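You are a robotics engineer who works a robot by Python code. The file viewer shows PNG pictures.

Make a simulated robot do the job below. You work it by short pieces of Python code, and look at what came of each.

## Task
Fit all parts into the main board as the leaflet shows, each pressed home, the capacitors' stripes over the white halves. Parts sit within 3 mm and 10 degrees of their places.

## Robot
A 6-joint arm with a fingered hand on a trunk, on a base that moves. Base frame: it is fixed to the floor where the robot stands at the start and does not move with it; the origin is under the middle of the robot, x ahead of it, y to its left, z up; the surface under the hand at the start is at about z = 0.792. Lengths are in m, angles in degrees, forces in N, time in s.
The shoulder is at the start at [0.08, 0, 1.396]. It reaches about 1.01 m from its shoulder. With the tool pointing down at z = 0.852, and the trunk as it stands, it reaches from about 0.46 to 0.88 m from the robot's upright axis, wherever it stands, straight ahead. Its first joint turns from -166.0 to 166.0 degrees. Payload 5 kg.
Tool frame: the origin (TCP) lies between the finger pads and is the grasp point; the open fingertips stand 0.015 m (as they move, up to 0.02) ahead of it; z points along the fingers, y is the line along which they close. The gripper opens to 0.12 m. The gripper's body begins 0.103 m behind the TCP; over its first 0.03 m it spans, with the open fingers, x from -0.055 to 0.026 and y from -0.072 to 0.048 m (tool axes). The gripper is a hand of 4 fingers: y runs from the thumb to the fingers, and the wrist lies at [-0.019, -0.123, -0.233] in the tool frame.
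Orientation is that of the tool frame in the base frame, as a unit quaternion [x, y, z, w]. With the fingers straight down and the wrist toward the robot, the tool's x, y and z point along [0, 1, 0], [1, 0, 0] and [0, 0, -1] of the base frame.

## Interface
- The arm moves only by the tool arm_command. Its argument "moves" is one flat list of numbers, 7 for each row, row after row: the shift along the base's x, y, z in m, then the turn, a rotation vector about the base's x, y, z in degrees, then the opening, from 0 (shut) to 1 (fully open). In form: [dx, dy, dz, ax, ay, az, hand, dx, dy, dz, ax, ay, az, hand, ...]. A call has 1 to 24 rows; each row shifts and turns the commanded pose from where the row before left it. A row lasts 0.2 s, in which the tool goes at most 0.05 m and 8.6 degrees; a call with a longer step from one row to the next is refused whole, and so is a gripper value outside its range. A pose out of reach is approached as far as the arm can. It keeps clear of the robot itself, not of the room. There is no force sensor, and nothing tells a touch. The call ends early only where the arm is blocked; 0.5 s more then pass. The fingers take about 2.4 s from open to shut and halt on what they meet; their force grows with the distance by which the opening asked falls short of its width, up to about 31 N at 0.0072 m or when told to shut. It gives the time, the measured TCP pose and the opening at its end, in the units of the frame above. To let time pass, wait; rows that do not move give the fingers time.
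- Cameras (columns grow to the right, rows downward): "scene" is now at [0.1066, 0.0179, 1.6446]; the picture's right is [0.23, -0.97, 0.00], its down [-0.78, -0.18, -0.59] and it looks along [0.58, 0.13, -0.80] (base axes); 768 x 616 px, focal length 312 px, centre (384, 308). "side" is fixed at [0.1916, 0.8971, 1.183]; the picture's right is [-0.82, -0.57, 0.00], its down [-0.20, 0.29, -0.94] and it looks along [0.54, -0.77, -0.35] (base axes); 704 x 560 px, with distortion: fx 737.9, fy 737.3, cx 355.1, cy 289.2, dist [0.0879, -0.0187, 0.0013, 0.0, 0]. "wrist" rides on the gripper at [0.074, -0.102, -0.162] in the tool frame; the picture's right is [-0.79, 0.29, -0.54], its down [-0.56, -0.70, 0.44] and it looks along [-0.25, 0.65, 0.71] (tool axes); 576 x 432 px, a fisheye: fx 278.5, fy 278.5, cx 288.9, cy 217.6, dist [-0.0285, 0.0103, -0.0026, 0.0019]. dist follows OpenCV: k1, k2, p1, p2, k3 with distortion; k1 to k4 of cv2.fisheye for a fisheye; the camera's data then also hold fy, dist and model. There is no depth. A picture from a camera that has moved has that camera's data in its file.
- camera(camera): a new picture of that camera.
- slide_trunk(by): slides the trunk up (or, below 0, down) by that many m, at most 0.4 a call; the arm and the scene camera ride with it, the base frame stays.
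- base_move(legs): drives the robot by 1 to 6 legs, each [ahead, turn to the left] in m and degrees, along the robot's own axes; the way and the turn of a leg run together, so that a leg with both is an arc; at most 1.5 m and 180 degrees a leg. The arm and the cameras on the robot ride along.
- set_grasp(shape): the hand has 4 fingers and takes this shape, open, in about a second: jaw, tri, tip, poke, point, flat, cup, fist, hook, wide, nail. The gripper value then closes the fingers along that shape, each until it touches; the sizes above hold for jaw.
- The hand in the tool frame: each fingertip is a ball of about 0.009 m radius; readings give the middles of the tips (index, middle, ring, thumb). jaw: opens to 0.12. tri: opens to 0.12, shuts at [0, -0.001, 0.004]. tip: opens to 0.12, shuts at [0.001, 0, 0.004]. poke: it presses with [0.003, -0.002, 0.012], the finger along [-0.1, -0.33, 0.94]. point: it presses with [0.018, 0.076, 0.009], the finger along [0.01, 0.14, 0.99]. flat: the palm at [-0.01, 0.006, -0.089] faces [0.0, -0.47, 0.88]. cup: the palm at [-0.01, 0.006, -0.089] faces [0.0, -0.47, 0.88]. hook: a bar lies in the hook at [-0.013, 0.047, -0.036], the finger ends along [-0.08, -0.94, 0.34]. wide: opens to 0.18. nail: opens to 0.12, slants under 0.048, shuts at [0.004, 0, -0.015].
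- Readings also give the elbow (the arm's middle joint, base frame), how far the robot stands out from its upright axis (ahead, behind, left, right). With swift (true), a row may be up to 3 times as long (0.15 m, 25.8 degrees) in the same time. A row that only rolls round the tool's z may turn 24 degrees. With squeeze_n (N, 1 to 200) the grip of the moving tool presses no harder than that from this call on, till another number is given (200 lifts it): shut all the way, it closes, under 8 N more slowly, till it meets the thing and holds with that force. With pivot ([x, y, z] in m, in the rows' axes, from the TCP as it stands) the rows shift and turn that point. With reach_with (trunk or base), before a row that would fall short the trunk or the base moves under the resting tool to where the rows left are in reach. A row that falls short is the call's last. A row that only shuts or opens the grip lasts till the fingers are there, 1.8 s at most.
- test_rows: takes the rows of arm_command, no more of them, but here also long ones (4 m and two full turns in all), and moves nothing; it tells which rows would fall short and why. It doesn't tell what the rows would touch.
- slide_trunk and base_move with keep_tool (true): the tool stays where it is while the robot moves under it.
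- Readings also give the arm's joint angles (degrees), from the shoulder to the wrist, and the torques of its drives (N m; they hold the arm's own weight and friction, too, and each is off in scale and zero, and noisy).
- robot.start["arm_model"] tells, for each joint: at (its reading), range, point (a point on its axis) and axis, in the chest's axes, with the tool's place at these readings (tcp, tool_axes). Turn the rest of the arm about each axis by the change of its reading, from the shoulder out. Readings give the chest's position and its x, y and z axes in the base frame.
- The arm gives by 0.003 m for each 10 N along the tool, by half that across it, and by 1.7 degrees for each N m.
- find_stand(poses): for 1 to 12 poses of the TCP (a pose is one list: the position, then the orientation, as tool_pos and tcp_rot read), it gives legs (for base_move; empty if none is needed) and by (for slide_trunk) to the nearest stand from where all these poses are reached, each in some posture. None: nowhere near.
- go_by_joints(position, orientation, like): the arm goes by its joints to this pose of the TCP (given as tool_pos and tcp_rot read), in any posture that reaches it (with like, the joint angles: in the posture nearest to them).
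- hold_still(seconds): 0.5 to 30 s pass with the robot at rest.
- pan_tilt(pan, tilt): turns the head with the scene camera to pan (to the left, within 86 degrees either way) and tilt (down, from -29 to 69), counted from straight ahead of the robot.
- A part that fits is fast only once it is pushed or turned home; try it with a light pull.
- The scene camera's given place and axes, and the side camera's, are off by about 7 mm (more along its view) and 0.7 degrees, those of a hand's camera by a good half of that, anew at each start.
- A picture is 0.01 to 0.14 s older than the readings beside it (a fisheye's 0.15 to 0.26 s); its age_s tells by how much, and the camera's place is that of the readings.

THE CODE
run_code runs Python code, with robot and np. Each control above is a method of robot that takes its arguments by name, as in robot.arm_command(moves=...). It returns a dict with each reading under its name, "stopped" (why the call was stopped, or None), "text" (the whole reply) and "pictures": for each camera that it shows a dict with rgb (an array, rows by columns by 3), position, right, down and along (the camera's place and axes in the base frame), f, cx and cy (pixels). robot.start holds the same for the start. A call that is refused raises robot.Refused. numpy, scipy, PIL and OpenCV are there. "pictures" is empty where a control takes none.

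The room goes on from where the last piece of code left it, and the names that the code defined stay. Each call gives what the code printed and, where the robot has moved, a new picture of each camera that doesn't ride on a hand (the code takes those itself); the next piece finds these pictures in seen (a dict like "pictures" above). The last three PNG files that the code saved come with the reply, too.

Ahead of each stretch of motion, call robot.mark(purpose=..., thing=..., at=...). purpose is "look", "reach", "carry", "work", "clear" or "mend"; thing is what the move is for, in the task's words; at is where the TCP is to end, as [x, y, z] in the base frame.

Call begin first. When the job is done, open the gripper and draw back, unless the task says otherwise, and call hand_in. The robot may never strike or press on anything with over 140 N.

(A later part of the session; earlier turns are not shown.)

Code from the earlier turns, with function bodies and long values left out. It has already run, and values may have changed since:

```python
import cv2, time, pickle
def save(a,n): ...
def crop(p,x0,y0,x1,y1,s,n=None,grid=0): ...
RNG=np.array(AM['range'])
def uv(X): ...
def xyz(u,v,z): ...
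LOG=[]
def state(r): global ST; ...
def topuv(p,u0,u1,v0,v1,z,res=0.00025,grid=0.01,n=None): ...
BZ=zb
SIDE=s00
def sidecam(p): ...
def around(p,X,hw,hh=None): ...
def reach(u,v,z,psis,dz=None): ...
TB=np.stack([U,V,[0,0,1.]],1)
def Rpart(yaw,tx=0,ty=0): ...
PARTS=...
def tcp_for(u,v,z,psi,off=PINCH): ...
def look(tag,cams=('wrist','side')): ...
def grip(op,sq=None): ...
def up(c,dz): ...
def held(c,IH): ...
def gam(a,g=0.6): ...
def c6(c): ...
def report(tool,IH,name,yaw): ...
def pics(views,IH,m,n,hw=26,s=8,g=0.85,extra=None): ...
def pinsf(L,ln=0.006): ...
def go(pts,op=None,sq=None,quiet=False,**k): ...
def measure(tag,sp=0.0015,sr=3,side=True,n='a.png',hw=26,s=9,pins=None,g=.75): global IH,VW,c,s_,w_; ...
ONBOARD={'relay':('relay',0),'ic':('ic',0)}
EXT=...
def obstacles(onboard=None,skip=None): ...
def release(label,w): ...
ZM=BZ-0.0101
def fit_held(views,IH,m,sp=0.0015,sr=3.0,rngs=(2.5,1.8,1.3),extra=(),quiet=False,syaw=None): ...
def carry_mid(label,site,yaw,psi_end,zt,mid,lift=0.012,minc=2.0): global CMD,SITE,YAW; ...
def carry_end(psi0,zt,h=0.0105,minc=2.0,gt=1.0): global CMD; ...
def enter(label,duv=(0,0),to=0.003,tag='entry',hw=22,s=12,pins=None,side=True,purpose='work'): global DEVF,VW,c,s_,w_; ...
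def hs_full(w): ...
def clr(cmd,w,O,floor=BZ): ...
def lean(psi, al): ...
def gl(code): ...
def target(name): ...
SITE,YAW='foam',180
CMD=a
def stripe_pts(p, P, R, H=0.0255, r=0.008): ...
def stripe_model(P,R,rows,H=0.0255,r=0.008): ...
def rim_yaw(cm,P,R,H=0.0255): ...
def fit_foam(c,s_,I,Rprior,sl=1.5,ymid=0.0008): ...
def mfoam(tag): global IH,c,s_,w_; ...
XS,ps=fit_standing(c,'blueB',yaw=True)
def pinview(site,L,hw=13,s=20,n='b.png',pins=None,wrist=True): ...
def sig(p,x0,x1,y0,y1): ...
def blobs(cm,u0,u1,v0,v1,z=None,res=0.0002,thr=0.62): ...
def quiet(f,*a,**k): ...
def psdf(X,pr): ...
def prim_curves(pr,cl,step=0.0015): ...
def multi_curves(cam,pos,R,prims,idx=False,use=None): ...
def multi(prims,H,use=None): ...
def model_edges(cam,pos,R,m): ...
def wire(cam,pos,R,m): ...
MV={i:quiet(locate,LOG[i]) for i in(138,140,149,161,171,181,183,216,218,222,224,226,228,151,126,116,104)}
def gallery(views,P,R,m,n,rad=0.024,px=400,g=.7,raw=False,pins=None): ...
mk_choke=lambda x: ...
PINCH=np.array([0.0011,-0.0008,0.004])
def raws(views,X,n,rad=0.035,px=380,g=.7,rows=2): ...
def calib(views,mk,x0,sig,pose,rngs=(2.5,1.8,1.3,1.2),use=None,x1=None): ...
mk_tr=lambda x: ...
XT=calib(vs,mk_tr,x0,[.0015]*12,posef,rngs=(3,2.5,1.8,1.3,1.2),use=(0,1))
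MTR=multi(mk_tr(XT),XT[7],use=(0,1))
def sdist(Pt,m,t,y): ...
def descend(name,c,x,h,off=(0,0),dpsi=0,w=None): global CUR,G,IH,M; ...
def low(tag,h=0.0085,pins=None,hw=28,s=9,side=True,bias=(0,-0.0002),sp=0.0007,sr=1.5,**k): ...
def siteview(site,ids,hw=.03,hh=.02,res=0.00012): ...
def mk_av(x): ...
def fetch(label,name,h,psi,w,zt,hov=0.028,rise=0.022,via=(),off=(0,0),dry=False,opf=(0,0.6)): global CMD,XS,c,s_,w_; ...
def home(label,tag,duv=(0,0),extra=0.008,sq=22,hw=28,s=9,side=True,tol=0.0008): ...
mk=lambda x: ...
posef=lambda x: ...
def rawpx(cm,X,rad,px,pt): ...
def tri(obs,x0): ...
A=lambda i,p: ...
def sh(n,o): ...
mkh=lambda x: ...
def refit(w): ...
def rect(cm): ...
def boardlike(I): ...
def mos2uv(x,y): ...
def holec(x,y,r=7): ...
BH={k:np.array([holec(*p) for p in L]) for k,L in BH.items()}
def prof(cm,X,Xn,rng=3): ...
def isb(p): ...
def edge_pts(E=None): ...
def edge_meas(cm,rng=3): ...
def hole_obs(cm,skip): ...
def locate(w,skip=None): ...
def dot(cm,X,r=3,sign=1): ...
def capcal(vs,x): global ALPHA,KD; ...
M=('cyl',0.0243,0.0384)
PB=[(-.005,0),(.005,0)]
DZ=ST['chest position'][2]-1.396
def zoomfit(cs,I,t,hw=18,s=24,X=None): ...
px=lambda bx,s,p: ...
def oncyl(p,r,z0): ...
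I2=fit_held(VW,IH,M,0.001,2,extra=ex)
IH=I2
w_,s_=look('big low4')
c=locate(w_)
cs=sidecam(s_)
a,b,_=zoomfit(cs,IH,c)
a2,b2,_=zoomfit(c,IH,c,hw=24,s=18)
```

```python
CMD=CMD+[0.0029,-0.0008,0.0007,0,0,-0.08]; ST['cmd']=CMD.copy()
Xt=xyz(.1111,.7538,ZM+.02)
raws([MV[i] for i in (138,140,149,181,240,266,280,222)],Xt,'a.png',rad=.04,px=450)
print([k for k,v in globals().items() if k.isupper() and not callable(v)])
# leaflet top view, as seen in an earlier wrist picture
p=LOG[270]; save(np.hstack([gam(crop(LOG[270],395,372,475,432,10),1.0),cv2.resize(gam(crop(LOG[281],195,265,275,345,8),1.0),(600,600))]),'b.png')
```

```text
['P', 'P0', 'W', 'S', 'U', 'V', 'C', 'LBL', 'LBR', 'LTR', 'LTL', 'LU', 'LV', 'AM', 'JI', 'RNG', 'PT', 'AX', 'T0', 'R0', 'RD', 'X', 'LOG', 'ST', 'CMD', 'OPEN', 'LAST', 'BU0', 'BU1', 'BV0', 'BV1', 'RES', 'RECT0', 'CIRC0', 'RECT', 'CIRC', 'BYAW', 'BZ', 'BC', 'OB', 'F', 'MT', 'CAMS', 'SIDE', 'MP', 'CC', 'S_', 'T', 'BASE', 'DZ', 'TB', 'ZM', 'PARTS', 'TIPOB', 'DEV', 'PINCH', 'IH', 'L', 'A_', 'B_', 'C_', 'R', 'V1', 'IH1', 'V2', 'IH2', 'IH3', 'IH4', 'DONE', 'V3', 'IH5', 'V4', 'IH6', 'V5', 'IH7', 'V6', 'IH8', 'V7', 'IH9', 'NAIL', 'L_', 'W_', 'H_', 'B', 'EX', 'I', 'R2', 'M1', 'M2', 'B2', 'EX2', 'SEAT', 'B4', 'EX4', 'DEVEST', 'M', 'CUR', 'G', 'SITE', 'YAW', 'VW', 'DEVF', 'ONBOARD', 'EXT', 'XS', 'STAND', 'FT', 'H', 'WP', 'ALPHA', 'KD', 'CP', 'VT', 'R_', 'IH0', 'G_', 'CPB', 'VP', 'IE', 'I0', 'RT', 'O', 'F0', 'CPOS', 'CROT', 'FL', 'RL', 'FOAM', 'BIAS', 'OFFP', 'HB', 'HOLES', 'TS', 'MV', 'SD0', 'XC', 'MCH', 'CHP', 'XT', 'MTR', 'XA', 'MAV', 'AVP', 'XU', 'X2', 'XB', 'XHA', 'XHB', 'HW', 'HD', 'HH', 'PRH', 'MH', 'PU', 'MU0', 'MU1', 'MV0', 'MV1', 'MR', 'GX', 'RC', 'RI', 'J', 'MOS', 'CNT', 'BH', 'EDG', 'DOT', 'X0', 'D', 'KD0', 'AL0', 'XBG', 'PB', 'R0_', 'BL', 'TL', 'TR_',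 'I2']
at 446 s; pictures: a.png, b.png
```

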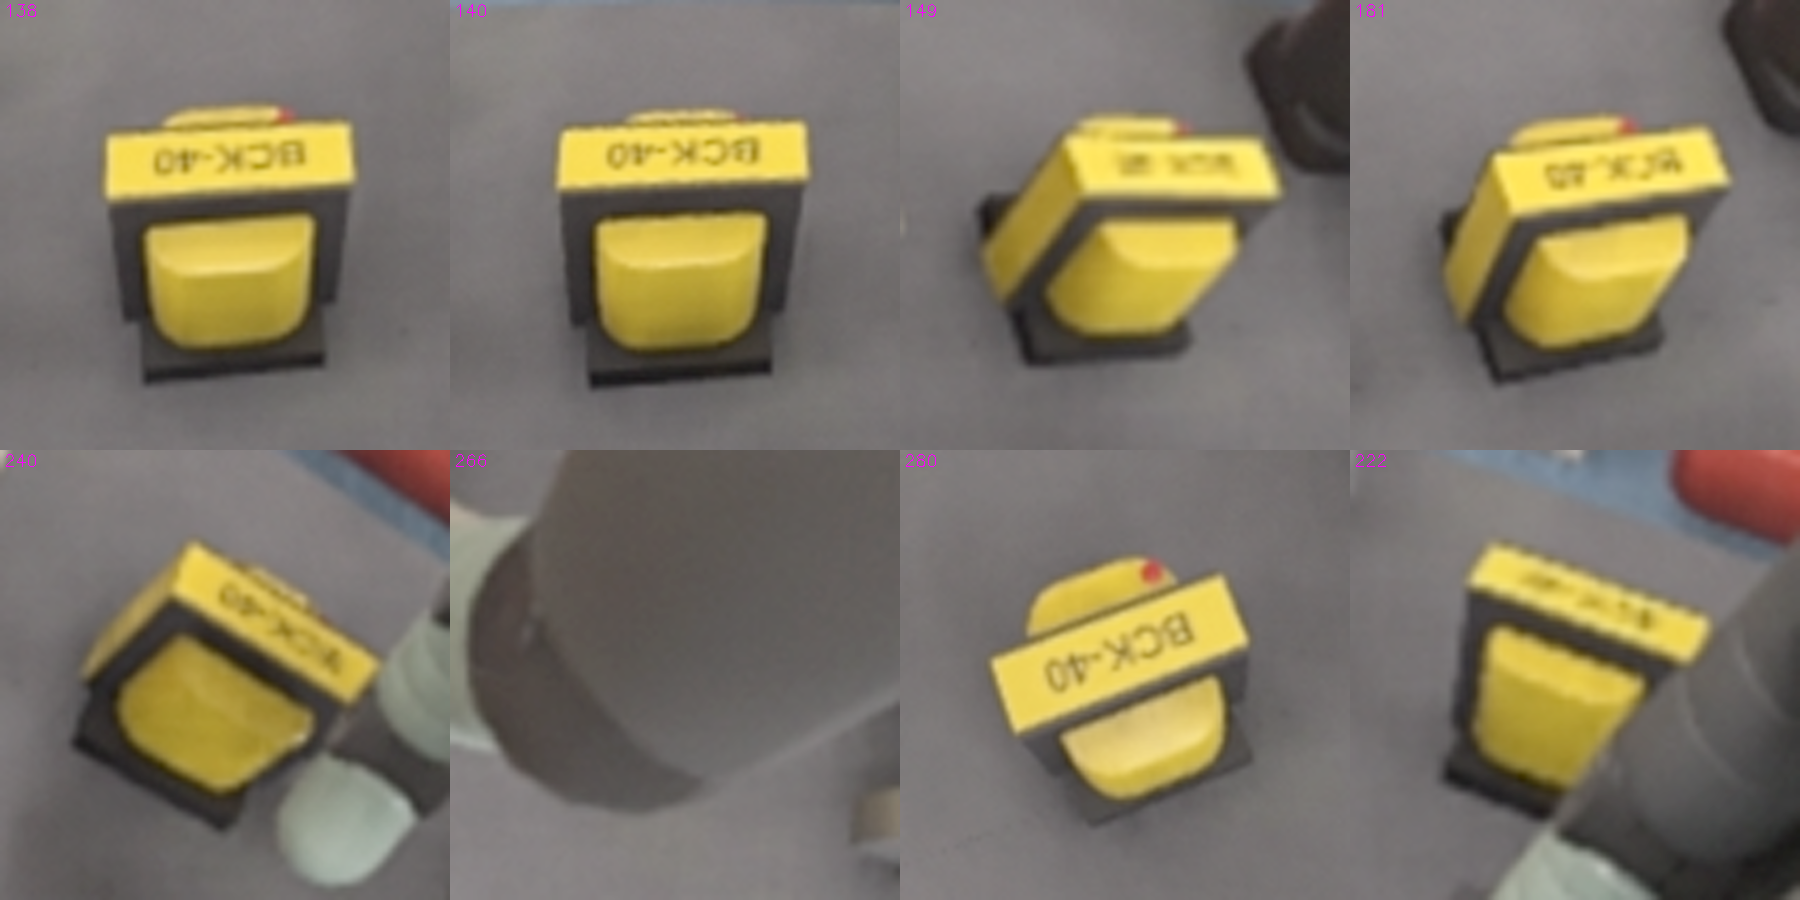

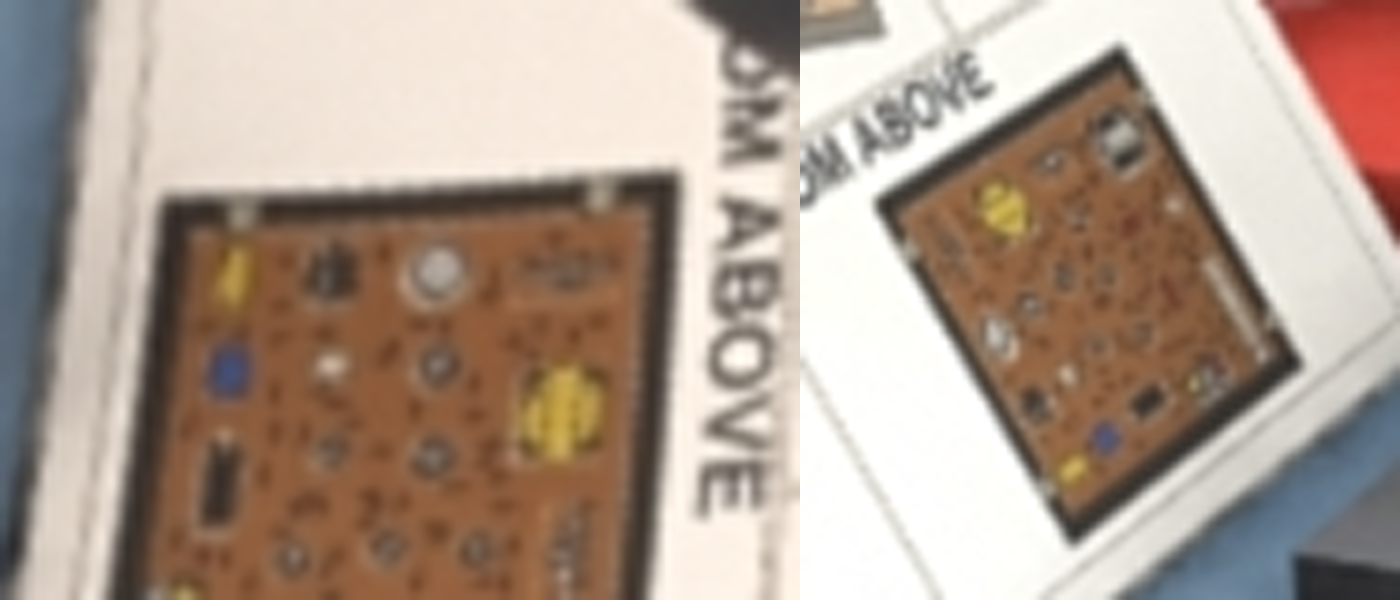

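```python
ob=dict(ONBOARD); ob['big']=('big',0)
EXTTR=EXT['tr']; t=uv(target('tr'))
print(MTR[3], PARTS['tr'][1:])
for pp in (88.5,-91.5):
    g=c6(tcp_for(PARTS['tr'][1],PARTS['tr'][2],ZM+.022,pp,PINCH)); p=c6(tcp_for(t[0],t[1],BZ+.022,pp,PINCH))
    print(pp,'pick',clr(g,.056,obstacles(ob,'tr'),ZM),reach(*g[:3],[pp])[0][1:],'place',clr(up(p,-.002),.056,obstacles(ob,'tr')),reach(p[0],p[1],p[2]-.012,[pp])[0][1:], 'self',clr(g,.041,[o for o in obstacles(ob) if o[0]=='tr'],ZM))
print(RNG, DZ)
```

```text
[('b', 0, 0, 0, np.float64(0.03503595244903107), np.float64(0.03353590078599588), np.float64(0.0035)), ('b', 0, 0, np.float64(0.0035), np.float64(0.041305514771208605), np.float64(0.011758072407341485), np.float64(0.03533483466007211)), ('b', 0, 0, np.float64(0.00911), np.float64(0.02912), np.float64(0.0191284), np.float64(0.02339)), ('b', 0, 0, np.float64(0.00911), np.float64(0.017471999999999998), np.float64(0.02813), np.float64(0.02339))] [np.float64(0.11112828019992195), np.float64(0.753801523732224), 0]
88.5 pick ([(8.4, 'hsB'), (11.6, 'fb')], 13.0) (np.float64(0.0), [21.0, 35.0, 53.0, 35.0, -100.0, -107.0]) place ([(15.3, 'brownB'), (33.8, 'big')], 11.0) (np.float64(0.0), [-14.0, 29.0, 63.0, 36.0, -82.0, -77.0]) self ([(-1.0, 'tr')], 13.0)
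-91.5 pick ([(7.0, 'hsB'), (10.1, 'fb')], 13.0) (np.float64(0.0), [-3.0, 22.0, 75.0, -37.0, -98.0, 90.0]) place ([(14.6, 'brownB'), (34.9, 'big')], 11.0) (np.float64(0.0), [-36.0, 47.0, 29.0, -29.0, -100.0, 129.0]) self ([(-1.0, 'tr')], 13.0)
[[-164.  164.]
 [ -66.  124.]
 [   0.    0.]
 [   2.  147.]
 [-164.  164.]
 [-115.  115.]
 [-172.  172.]] 0.019400000000000084
at 446 s; pictures: none, as the robot has not moved
```

```python
PARTS['tr'][0]=MTR
release('big capacitor',0.031)
ps=fetch('transformer','tr',0.022,-91.5,0.054,0.868,hov=0.032,rise=0.028,opf=(0.2,0.8))
gallery([c,sidecam(s_)],*ps,MTR,'a.png',rad=.05,px=500)
```

```text
clear (np.float64(6.9), 'choke') (np.float64(12.2), 'tr') at grasp ([(7.8, 'hsB'), (10.2, 'fb')], 13.0)
t 454.8 cmd [113.5 752.3 852.4] [-91.5   0.    0. ] err [-1.2  1.4 -2.2] w 0.0527 tq [1.95, 22.23, -1.64, 9.95, -1.9, -0.33, -0.01] trunk 0.147
loc corners 0 foam 4 holes 0 edges [0 0 0 0] dev [-1.83  2.   -2.05] [0.01 0.01 0.01] sd [0.57 0.37 0.71] med 0.05
tr stands off by mm [-0.87 -0.5 ] n 169
w 0.0527 [[-0.0001, 0.0348, 0.0054], [-0.0003, -0.037, 0.004]]
at 455 s; pictures: scene, side, a.png
```

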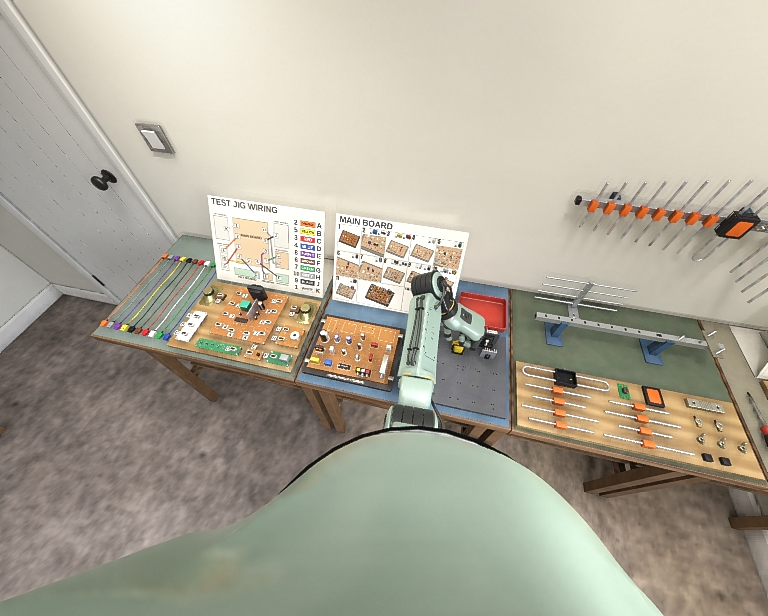

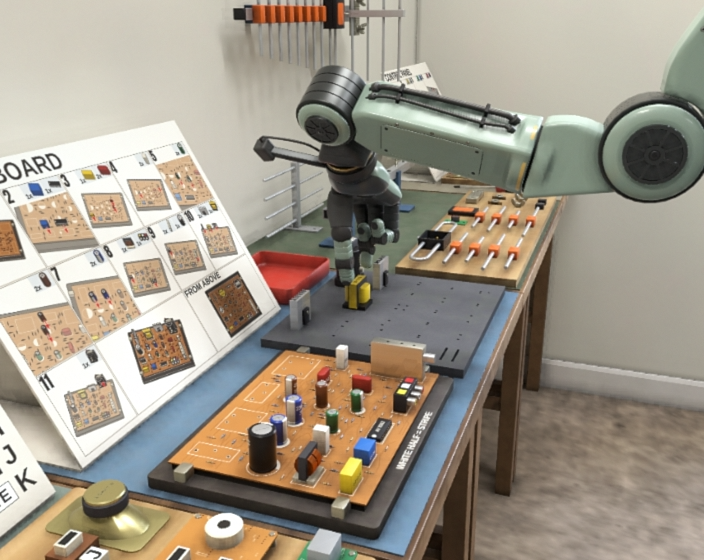

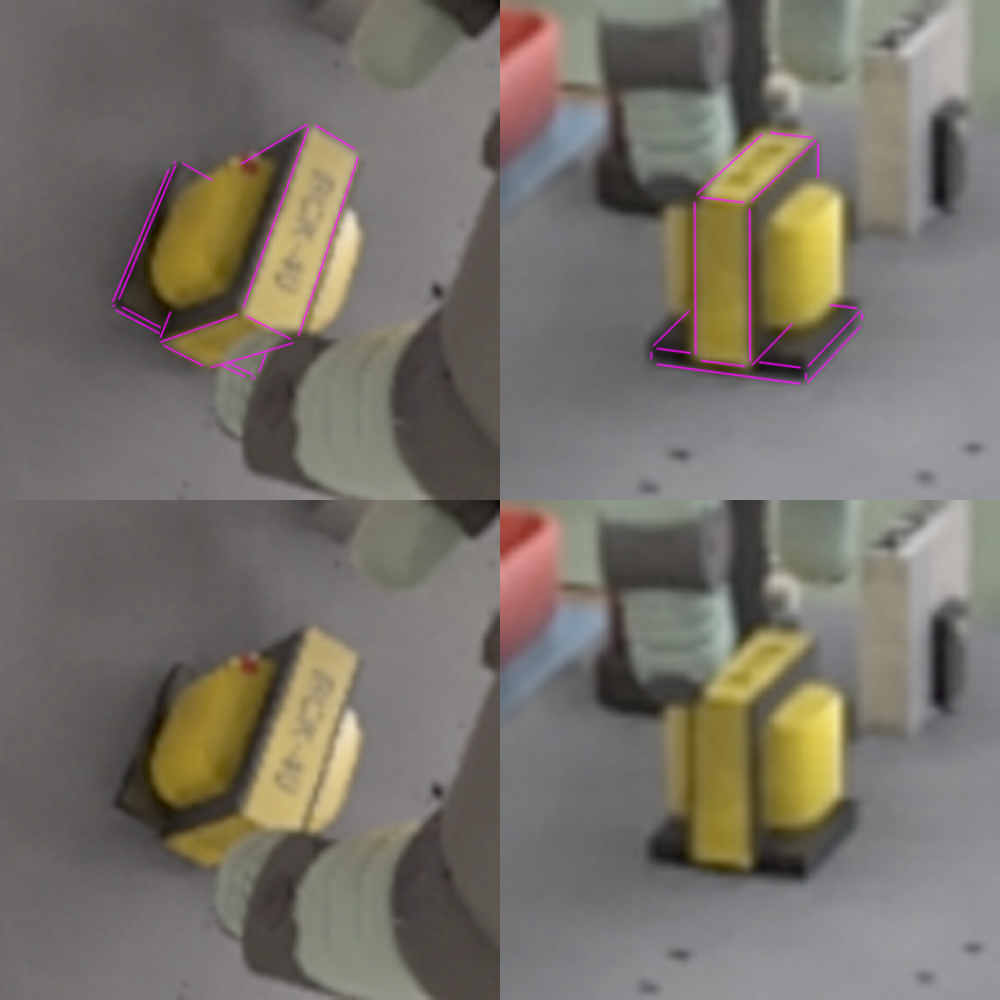

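```python
descend('tr',c,XS,0.022,off=(0,0.0007))
grip(0,12)
w_,s_=look('tr gripped'); c=locate(w_); MV[w_['id']]=c
print(ST['width'],[ST['fingertips'][i] for i in(0,3)])
m,u,v,y=PARTS['tr']; IH=(c['tR'].T@(xyz(u,v,ZM)-c['tp']),c['tR'].T@Rpart(0))
VW=[(c,c),(sidecam(s_),c)]; IH=fit_held(VW,IH,M,0.001,2); print(IH[0]*1e3, uv(held(c,IH)[0]), np.degrees((TB.T@held(c,IH)[1])[:2,2]))
pics(VW,IH,M,'a.png',hw=46,s=6,g=.75)
```

```text
clear ([(8.6, 'hsB'), (10.1, 'fb')], 13.0)
t 456.4 cmd [112.9 750.9 820.6] [-91.5   0.    0. ] err [-3.   1.5 -2.9] w 0.0527 tq [2.05, 22.15, -1.89, 10.09, -1.93, -0.29, 0.03] trunk 0.147
t 458.1 cmd [112.9 750.9 820.6] [-91.5   0.    0. ] err [-3.   1.4 -2.9] w 0.0367 tq [2.21, 22.97, -1.93, 10.07, -2.01, -0.26, 0.05] trunk 0.147
loc corners 0 foam 6 holes 0 edges [0 0 0 0] dev [-2.2   2.57 -2.22] [-0.    0.01  0.03] sd [0.49 0.34 0.57] med 0.06
0.0367 [[0.0015, 0.0259, 0.0046], [-0.0002, -0.0269, 0.0022]]
fit: shift mm(tool) [-0.02 -0.89 -0.62] rot deg(tool) [0.7 0.8 0.2] sd rot [0.2 0.1 0.2] n/med [(121, 0.46), (133, 0.23)]
[ 0.70645055 -0.76558202 25.19777945] [0.10991718 0.75418214 0.79318457] [ 0.67454052 -0.78730746]
at 459 s; pictures: scene, side, a.png
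```

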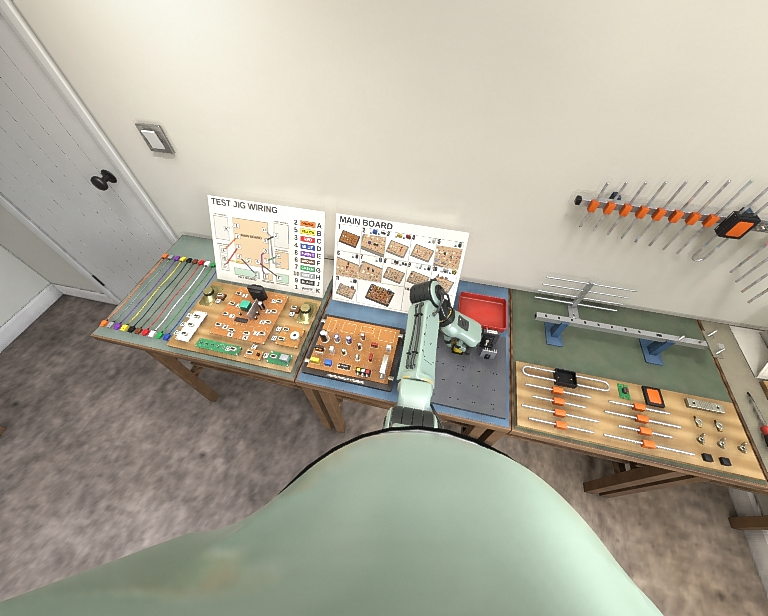

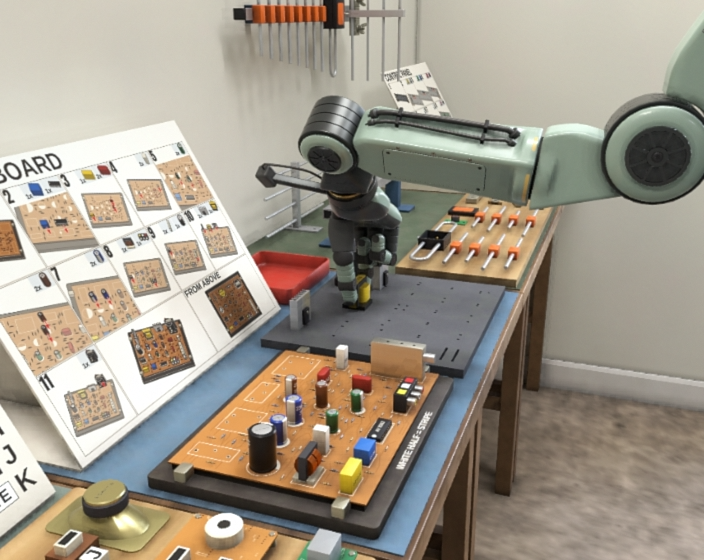

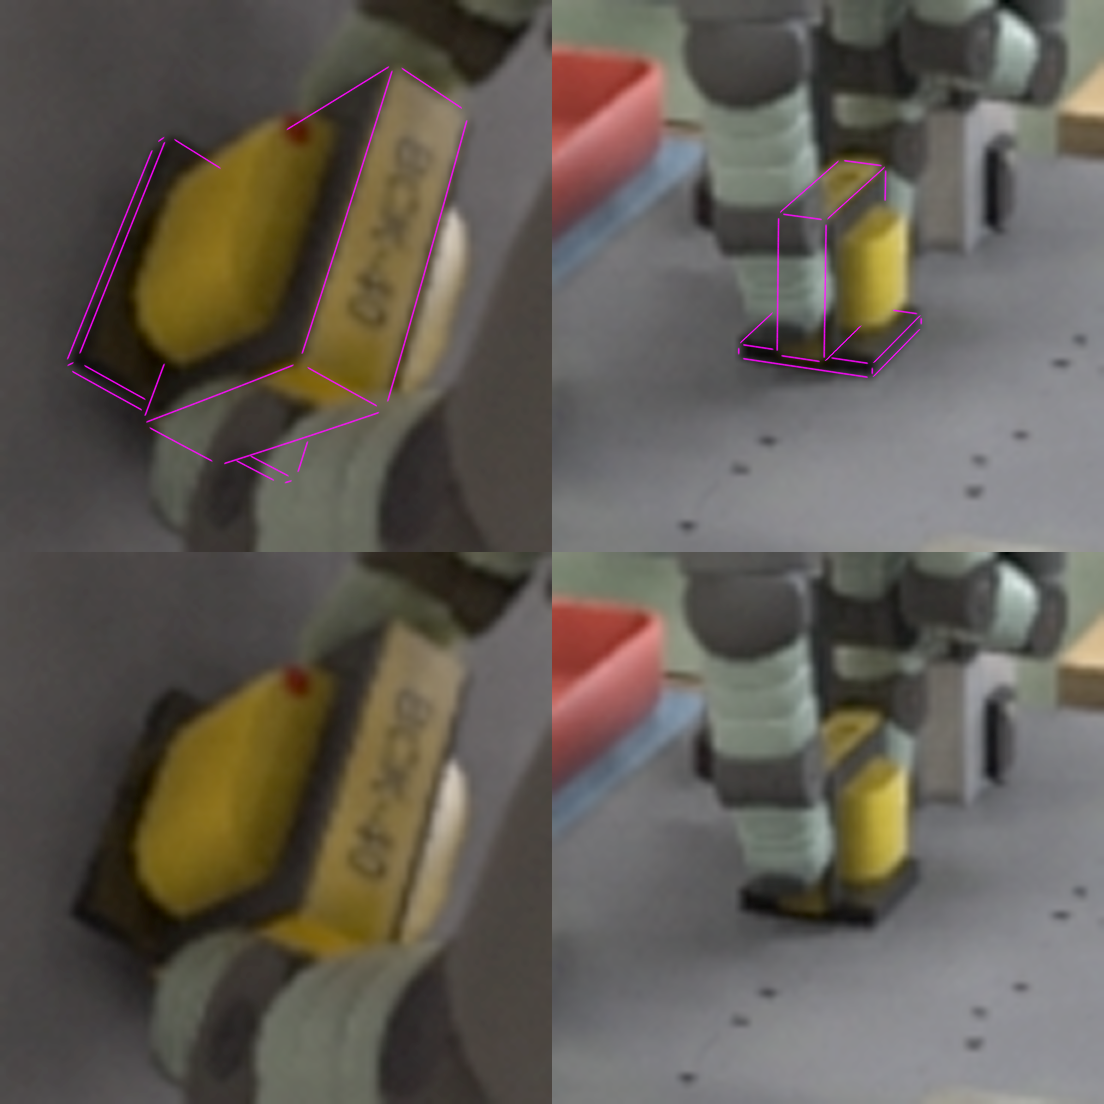

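```python
EXT['tr']=('box',0.0415,0.035,0.039)
carry_mid('transformer','tr',180,88.5,0.868,(0.092,0.750,0.869,-78,0,0))
w_,s_=look('tr lifted'); c=locate(w_); MV[w_['id']]=c; cs=sidecam(s_)
a=gam(topuv(cs,XT[0]-.03,XT[0]+.03,XT[1]-.025,XT[1]+.025,ZM,res=0.0001),.7).copy()
for p in BH['tr']-uv(target('tr'))[:2]: cv2.drawMarker(a,(int((.03-p[0])/.0001),int((.025+p[1])/.0001)),(0,255,255),0,14)
b=gam(topuv(c,XT[0]-.03,XT[0]+.03,XT[1]-.025,XT[1]+.025,ZM,res=0.0001),.7).copy()
save(np.hstack([a,b]),'b.png')
VW=[(c,c),(cs,c)]; IH=fit_held(VW,IH,M,0.001,2); print(IH[0]*1e3,np.degrees((TB.T@held(c,IH)[1])[:2,2]),ST['width'],[ST['fingertips'][i] for i in(0,3)])
PTR=[tuple(-p) for p in BH['tr']-uv(target('tr'))[:2]]
pics(VW,IH,M,'a.png',hw=46,s=6,g=.75,extra=pinsf(PTR))
```

```text
clear (np.float64(13.9), 'fb')
t 460.3 cmd [ 92. 750. 869.] [-78.   0.   0.] err [-2.3  1.8 -1.9] w 0.0364 tq [2.65, 21.27, -1.97, 10.7, -1.87, 0.12, 0.1] trunk 0.147
loc corners 0 foam 6 holes 0 edges [0 0 0 0] dev [-1.83  2.82 -1.51] [0.04 0.01 0.  ] sd [0.29 0.26 0.51] med 0.08
fit: shift mm(tool) [ 0.57 -1.25 -1.54] rot deg(tool) [-2.5 -0.2 -2. ] sd rot [0.4 0.2 0.2] n/med [(134, 0.54), (125, 0.41)]
[ 1.17698586 -0.82876181 23.64853551] [-1.64653881 -0.96820946] 0.0364 [[0.0015, 0.0259, 0.0046], [-0.0002, -0.0269, 0.0022]]
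at 461 s; pictures: scene, side, b.png, a.png
```

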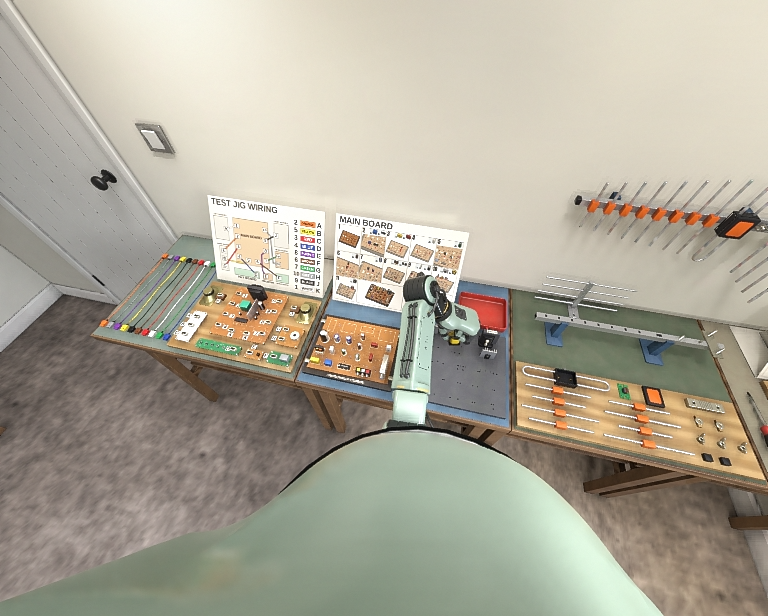

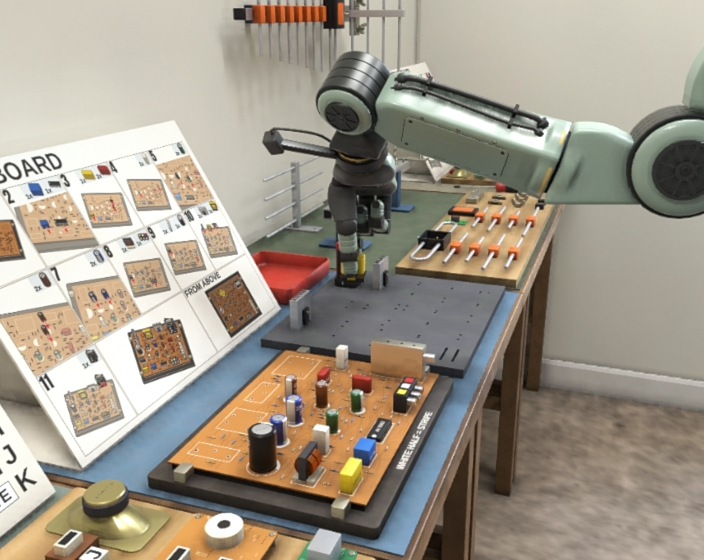

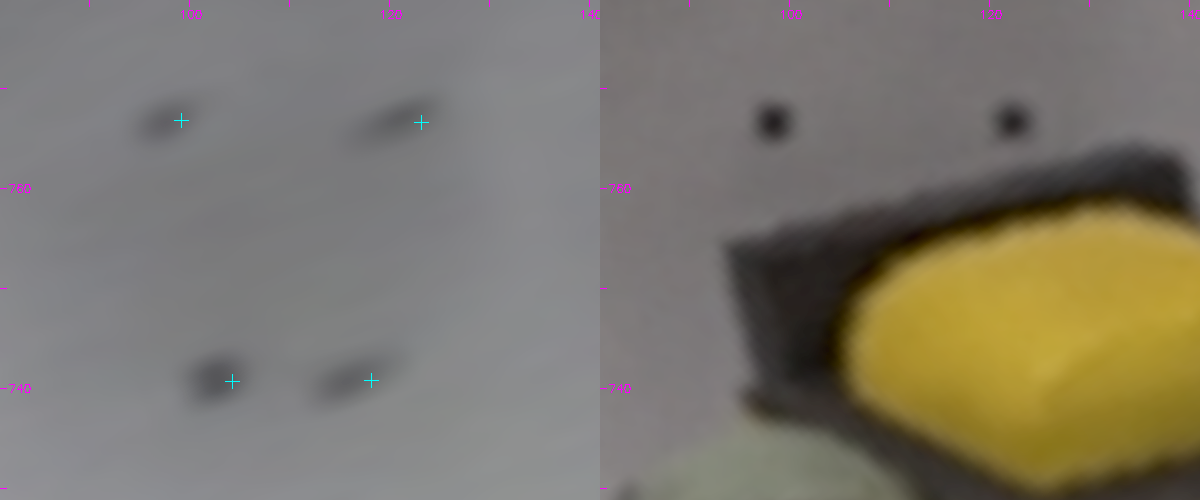

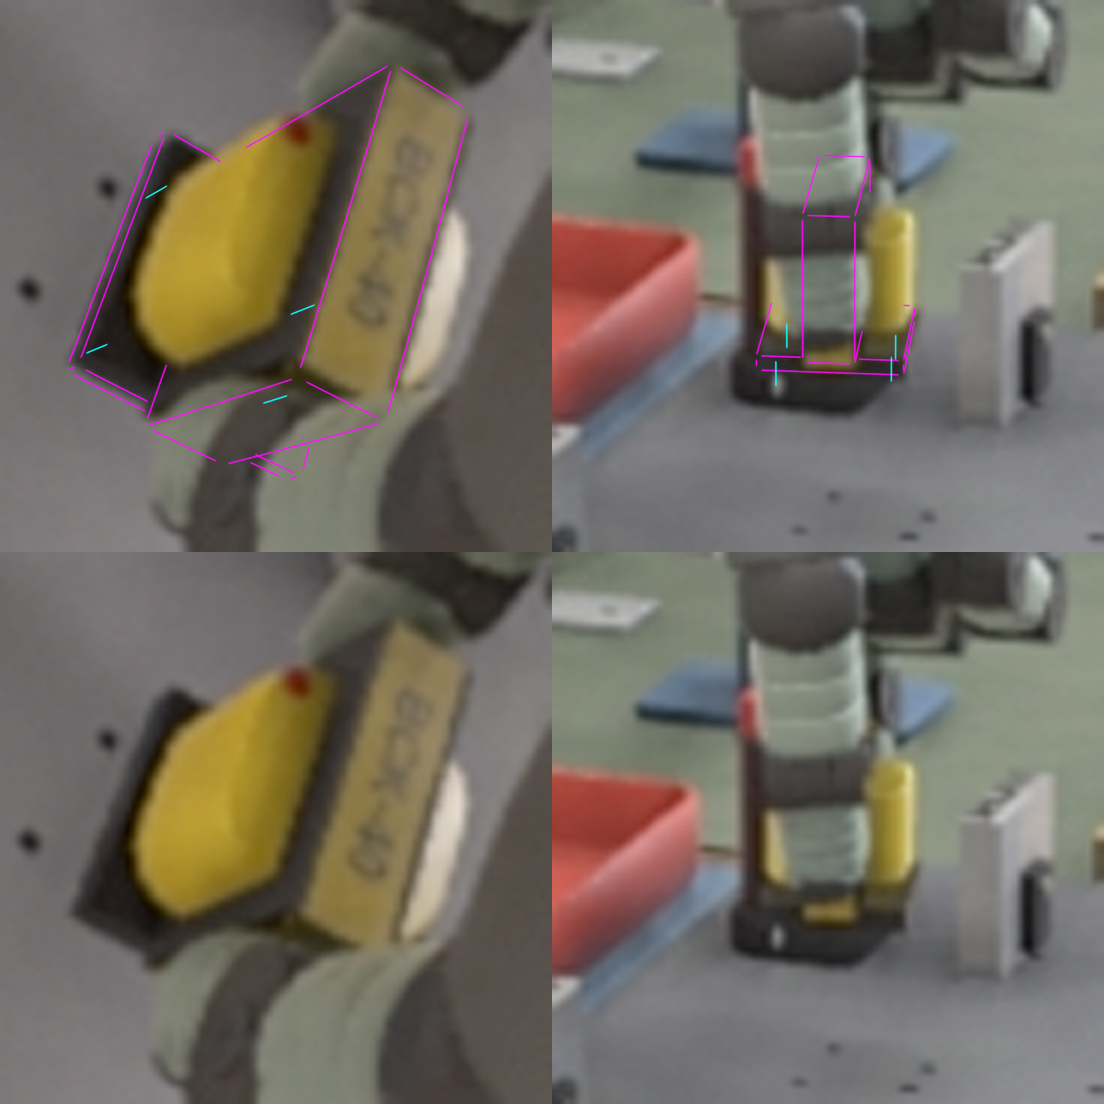

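```python
cg=MV[w_['id']-2]; sg_=sidecam(LOG[w_['id']-1]); print(cg['tag'],sg_['tag'])
IH=(cg['tR'].T@(xyz(.1104,.7538,ZM)-cg['tp']),cg['tR'].T@Rpart(0)); IH=fit_held([(cg,cg),(sg_,cg)],IH,M,0.0006,1); print(IH[0]*1e3)
ID_TRH=w_['id']-4
carry_end(88.5,0.868,h=0.012)
d=measure('tr over site',pins=PTR,hw=46,s=7,sp=0.0008,sr=1.5)
```

```text
tr gripped tr gripped
fit: shift mm(tool) [ 0.   -0.17 -0.62] rot deg(tool) [0.6 0.8 0.2] sd rot [0.2 0.1 0.2] n/med [(120, 0.46), (133, 0.23)]
[ 0.69671308 -0.74706251 25.20008993]
clear (np.float64(9.3), 'brownB/part') seated (np.float64(0.013272044134173315), 'brownB') [-0.243  0.746  0.841 88.832  0.728  0.611]
t 466.0 cmd [-242.9  745.6  841.4] [88.8  0.7  0.6] err [-3.4  2.9 -1.3] w 0.0364 tq [2.4, 25.36, -1.95, 10.72, 0.93, -0.06, 0.1] trunk 0.147
loc corners 4 foam 0 holes 5 edges [18  0 21 18] dev [-2.53  3.02 -0.95] [-0.11 -0.11 -0.14] sd [0.11 0.11 0.17] med 0.16
w 0.0364 [[0.0015, 0.0259, 0.0046], [-0.0002, -0.0269, 0.0022]]
fit: shift mm(tool) [-0.19  0.55  0.56] rot deg(tool) [-0.7 -0.3 -0.5] sd rot [0.2 0.1 0.2] n/med [(119, 0.29), (130, 0.18)]
tr foot off mm (u,v,z) [-1.53  0.5  12.01] yaw off 0.4 lean of axis to u,v deg [ 0.6 -0.2]
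at 467 s; pictures: scene, side, a.png
```

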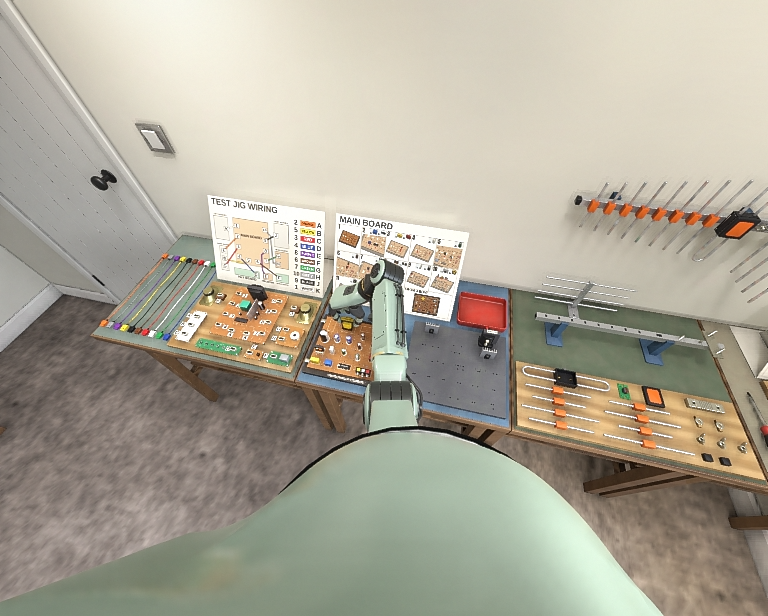

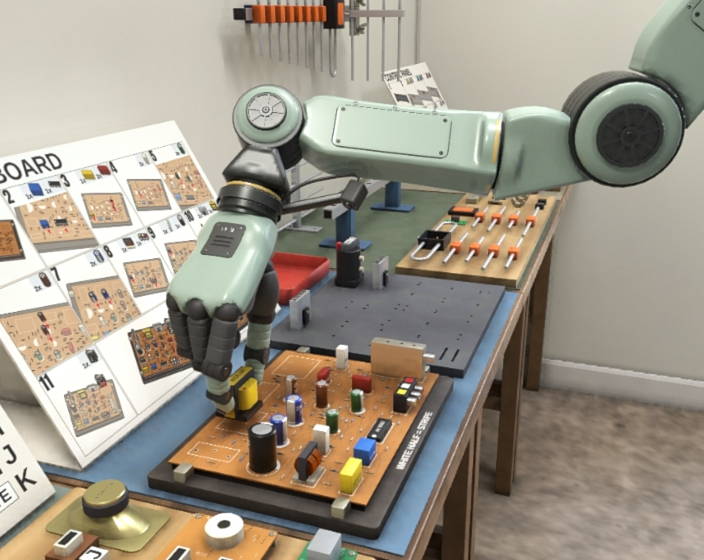

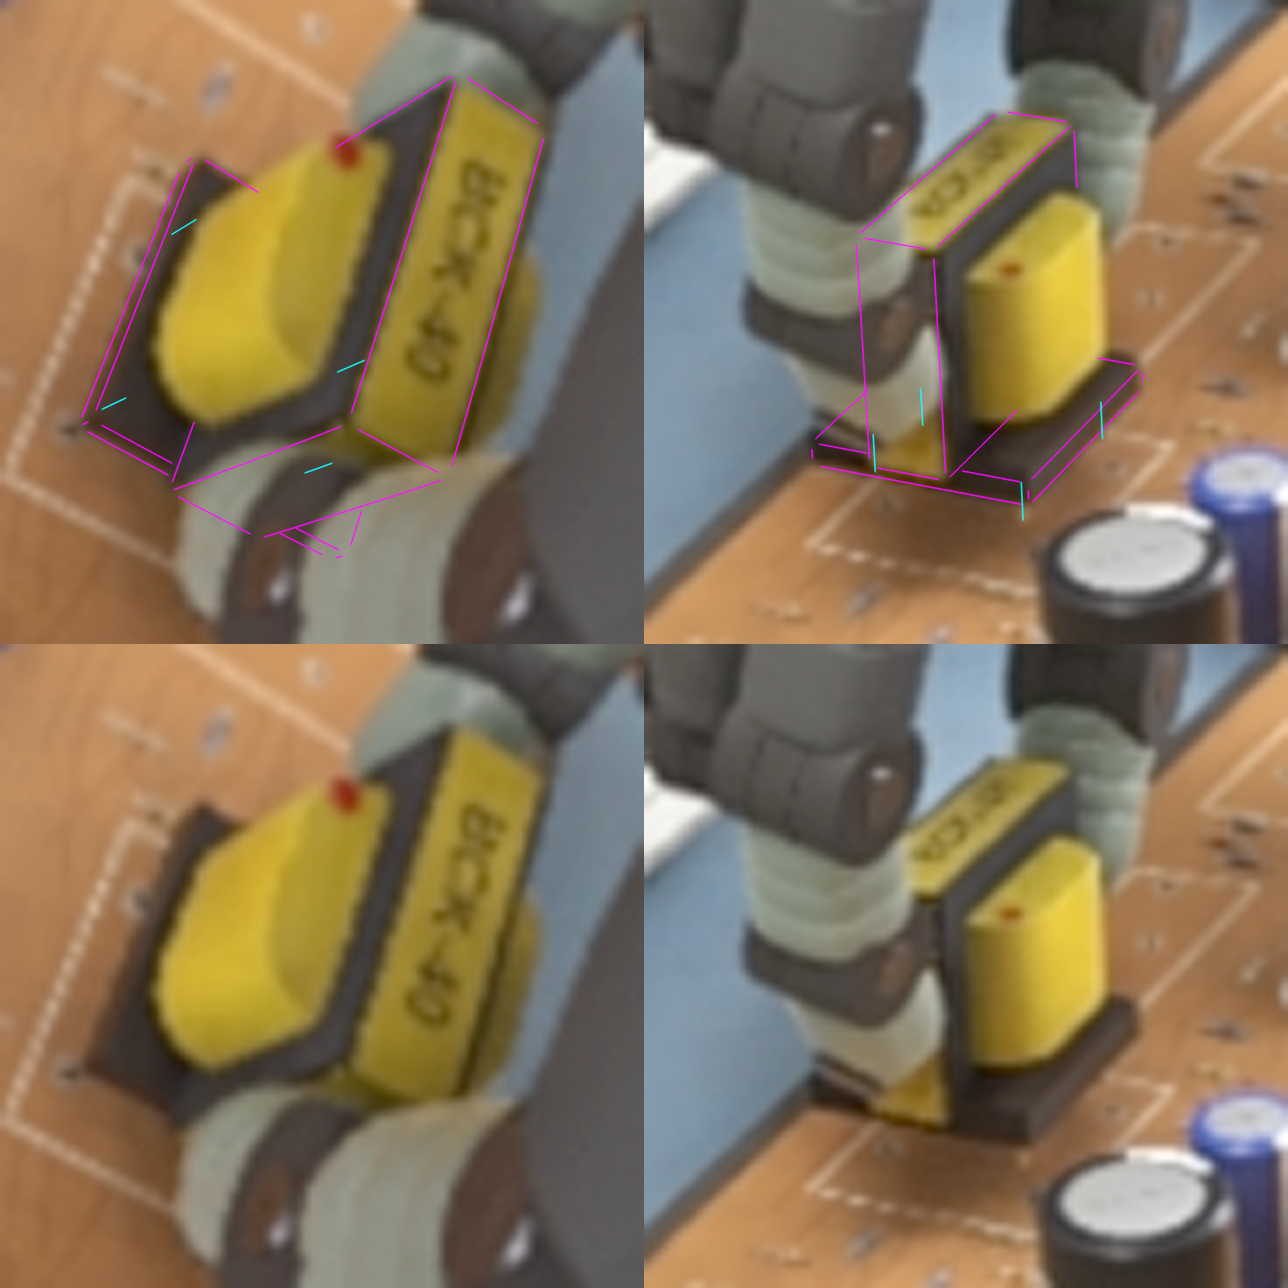

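```python
d,yw,ln=low('tr',h=0.0082,pins=PTR,hw=46,s=7,bias=(-0.0002,0.0),sp=0.0004,sr=0.8)
bx=around(SIDE,xyz(*BH['tr'][2],BZ),12); save(np.hstack([gam(crop(s_,*bx,28),.8),gam(crop(c,*around(c,xyz(*BH['tr'][3],BZ),12),28),.8)]),'b.png')
```

```text
t 467.0 cmd [-241.8  745.2  837.6] [88.4  0.5  0. ] err [-2.2  2.6 -0.9] w 0.0364 tq [2.25, 26.38, -1.98, 10.73, 0.83, -0.06, 0.05] trunk 0.147
loc corners 6 foam 0 holes 5 edges [17  0 20 18] dev [-2.66  3.97 -0.56] [ 0.   -0.17  0.13] sd [0.1  0.09 0.14] med 0.14
w 0.0366 [[0.0015, 0.0259, 0.0046], [0.0015, -0.0267, 0.0031]]
fit: shift mm(tool) [ 0.18 -0.1   0.1 ] rot deg(tool) [0.1 0.5 0.7] sd rot [0.2 0.1 0.2] n/med [(129, 0.43), (125, 0.34)]
tr foot off mm (u,v,z) [-0.14  0.57  8.48] yaw off -0.4 lean of axis to u,v deg [-0.2  0.4]
at 468 s; pictures: scene, side, a.png, b.png
```

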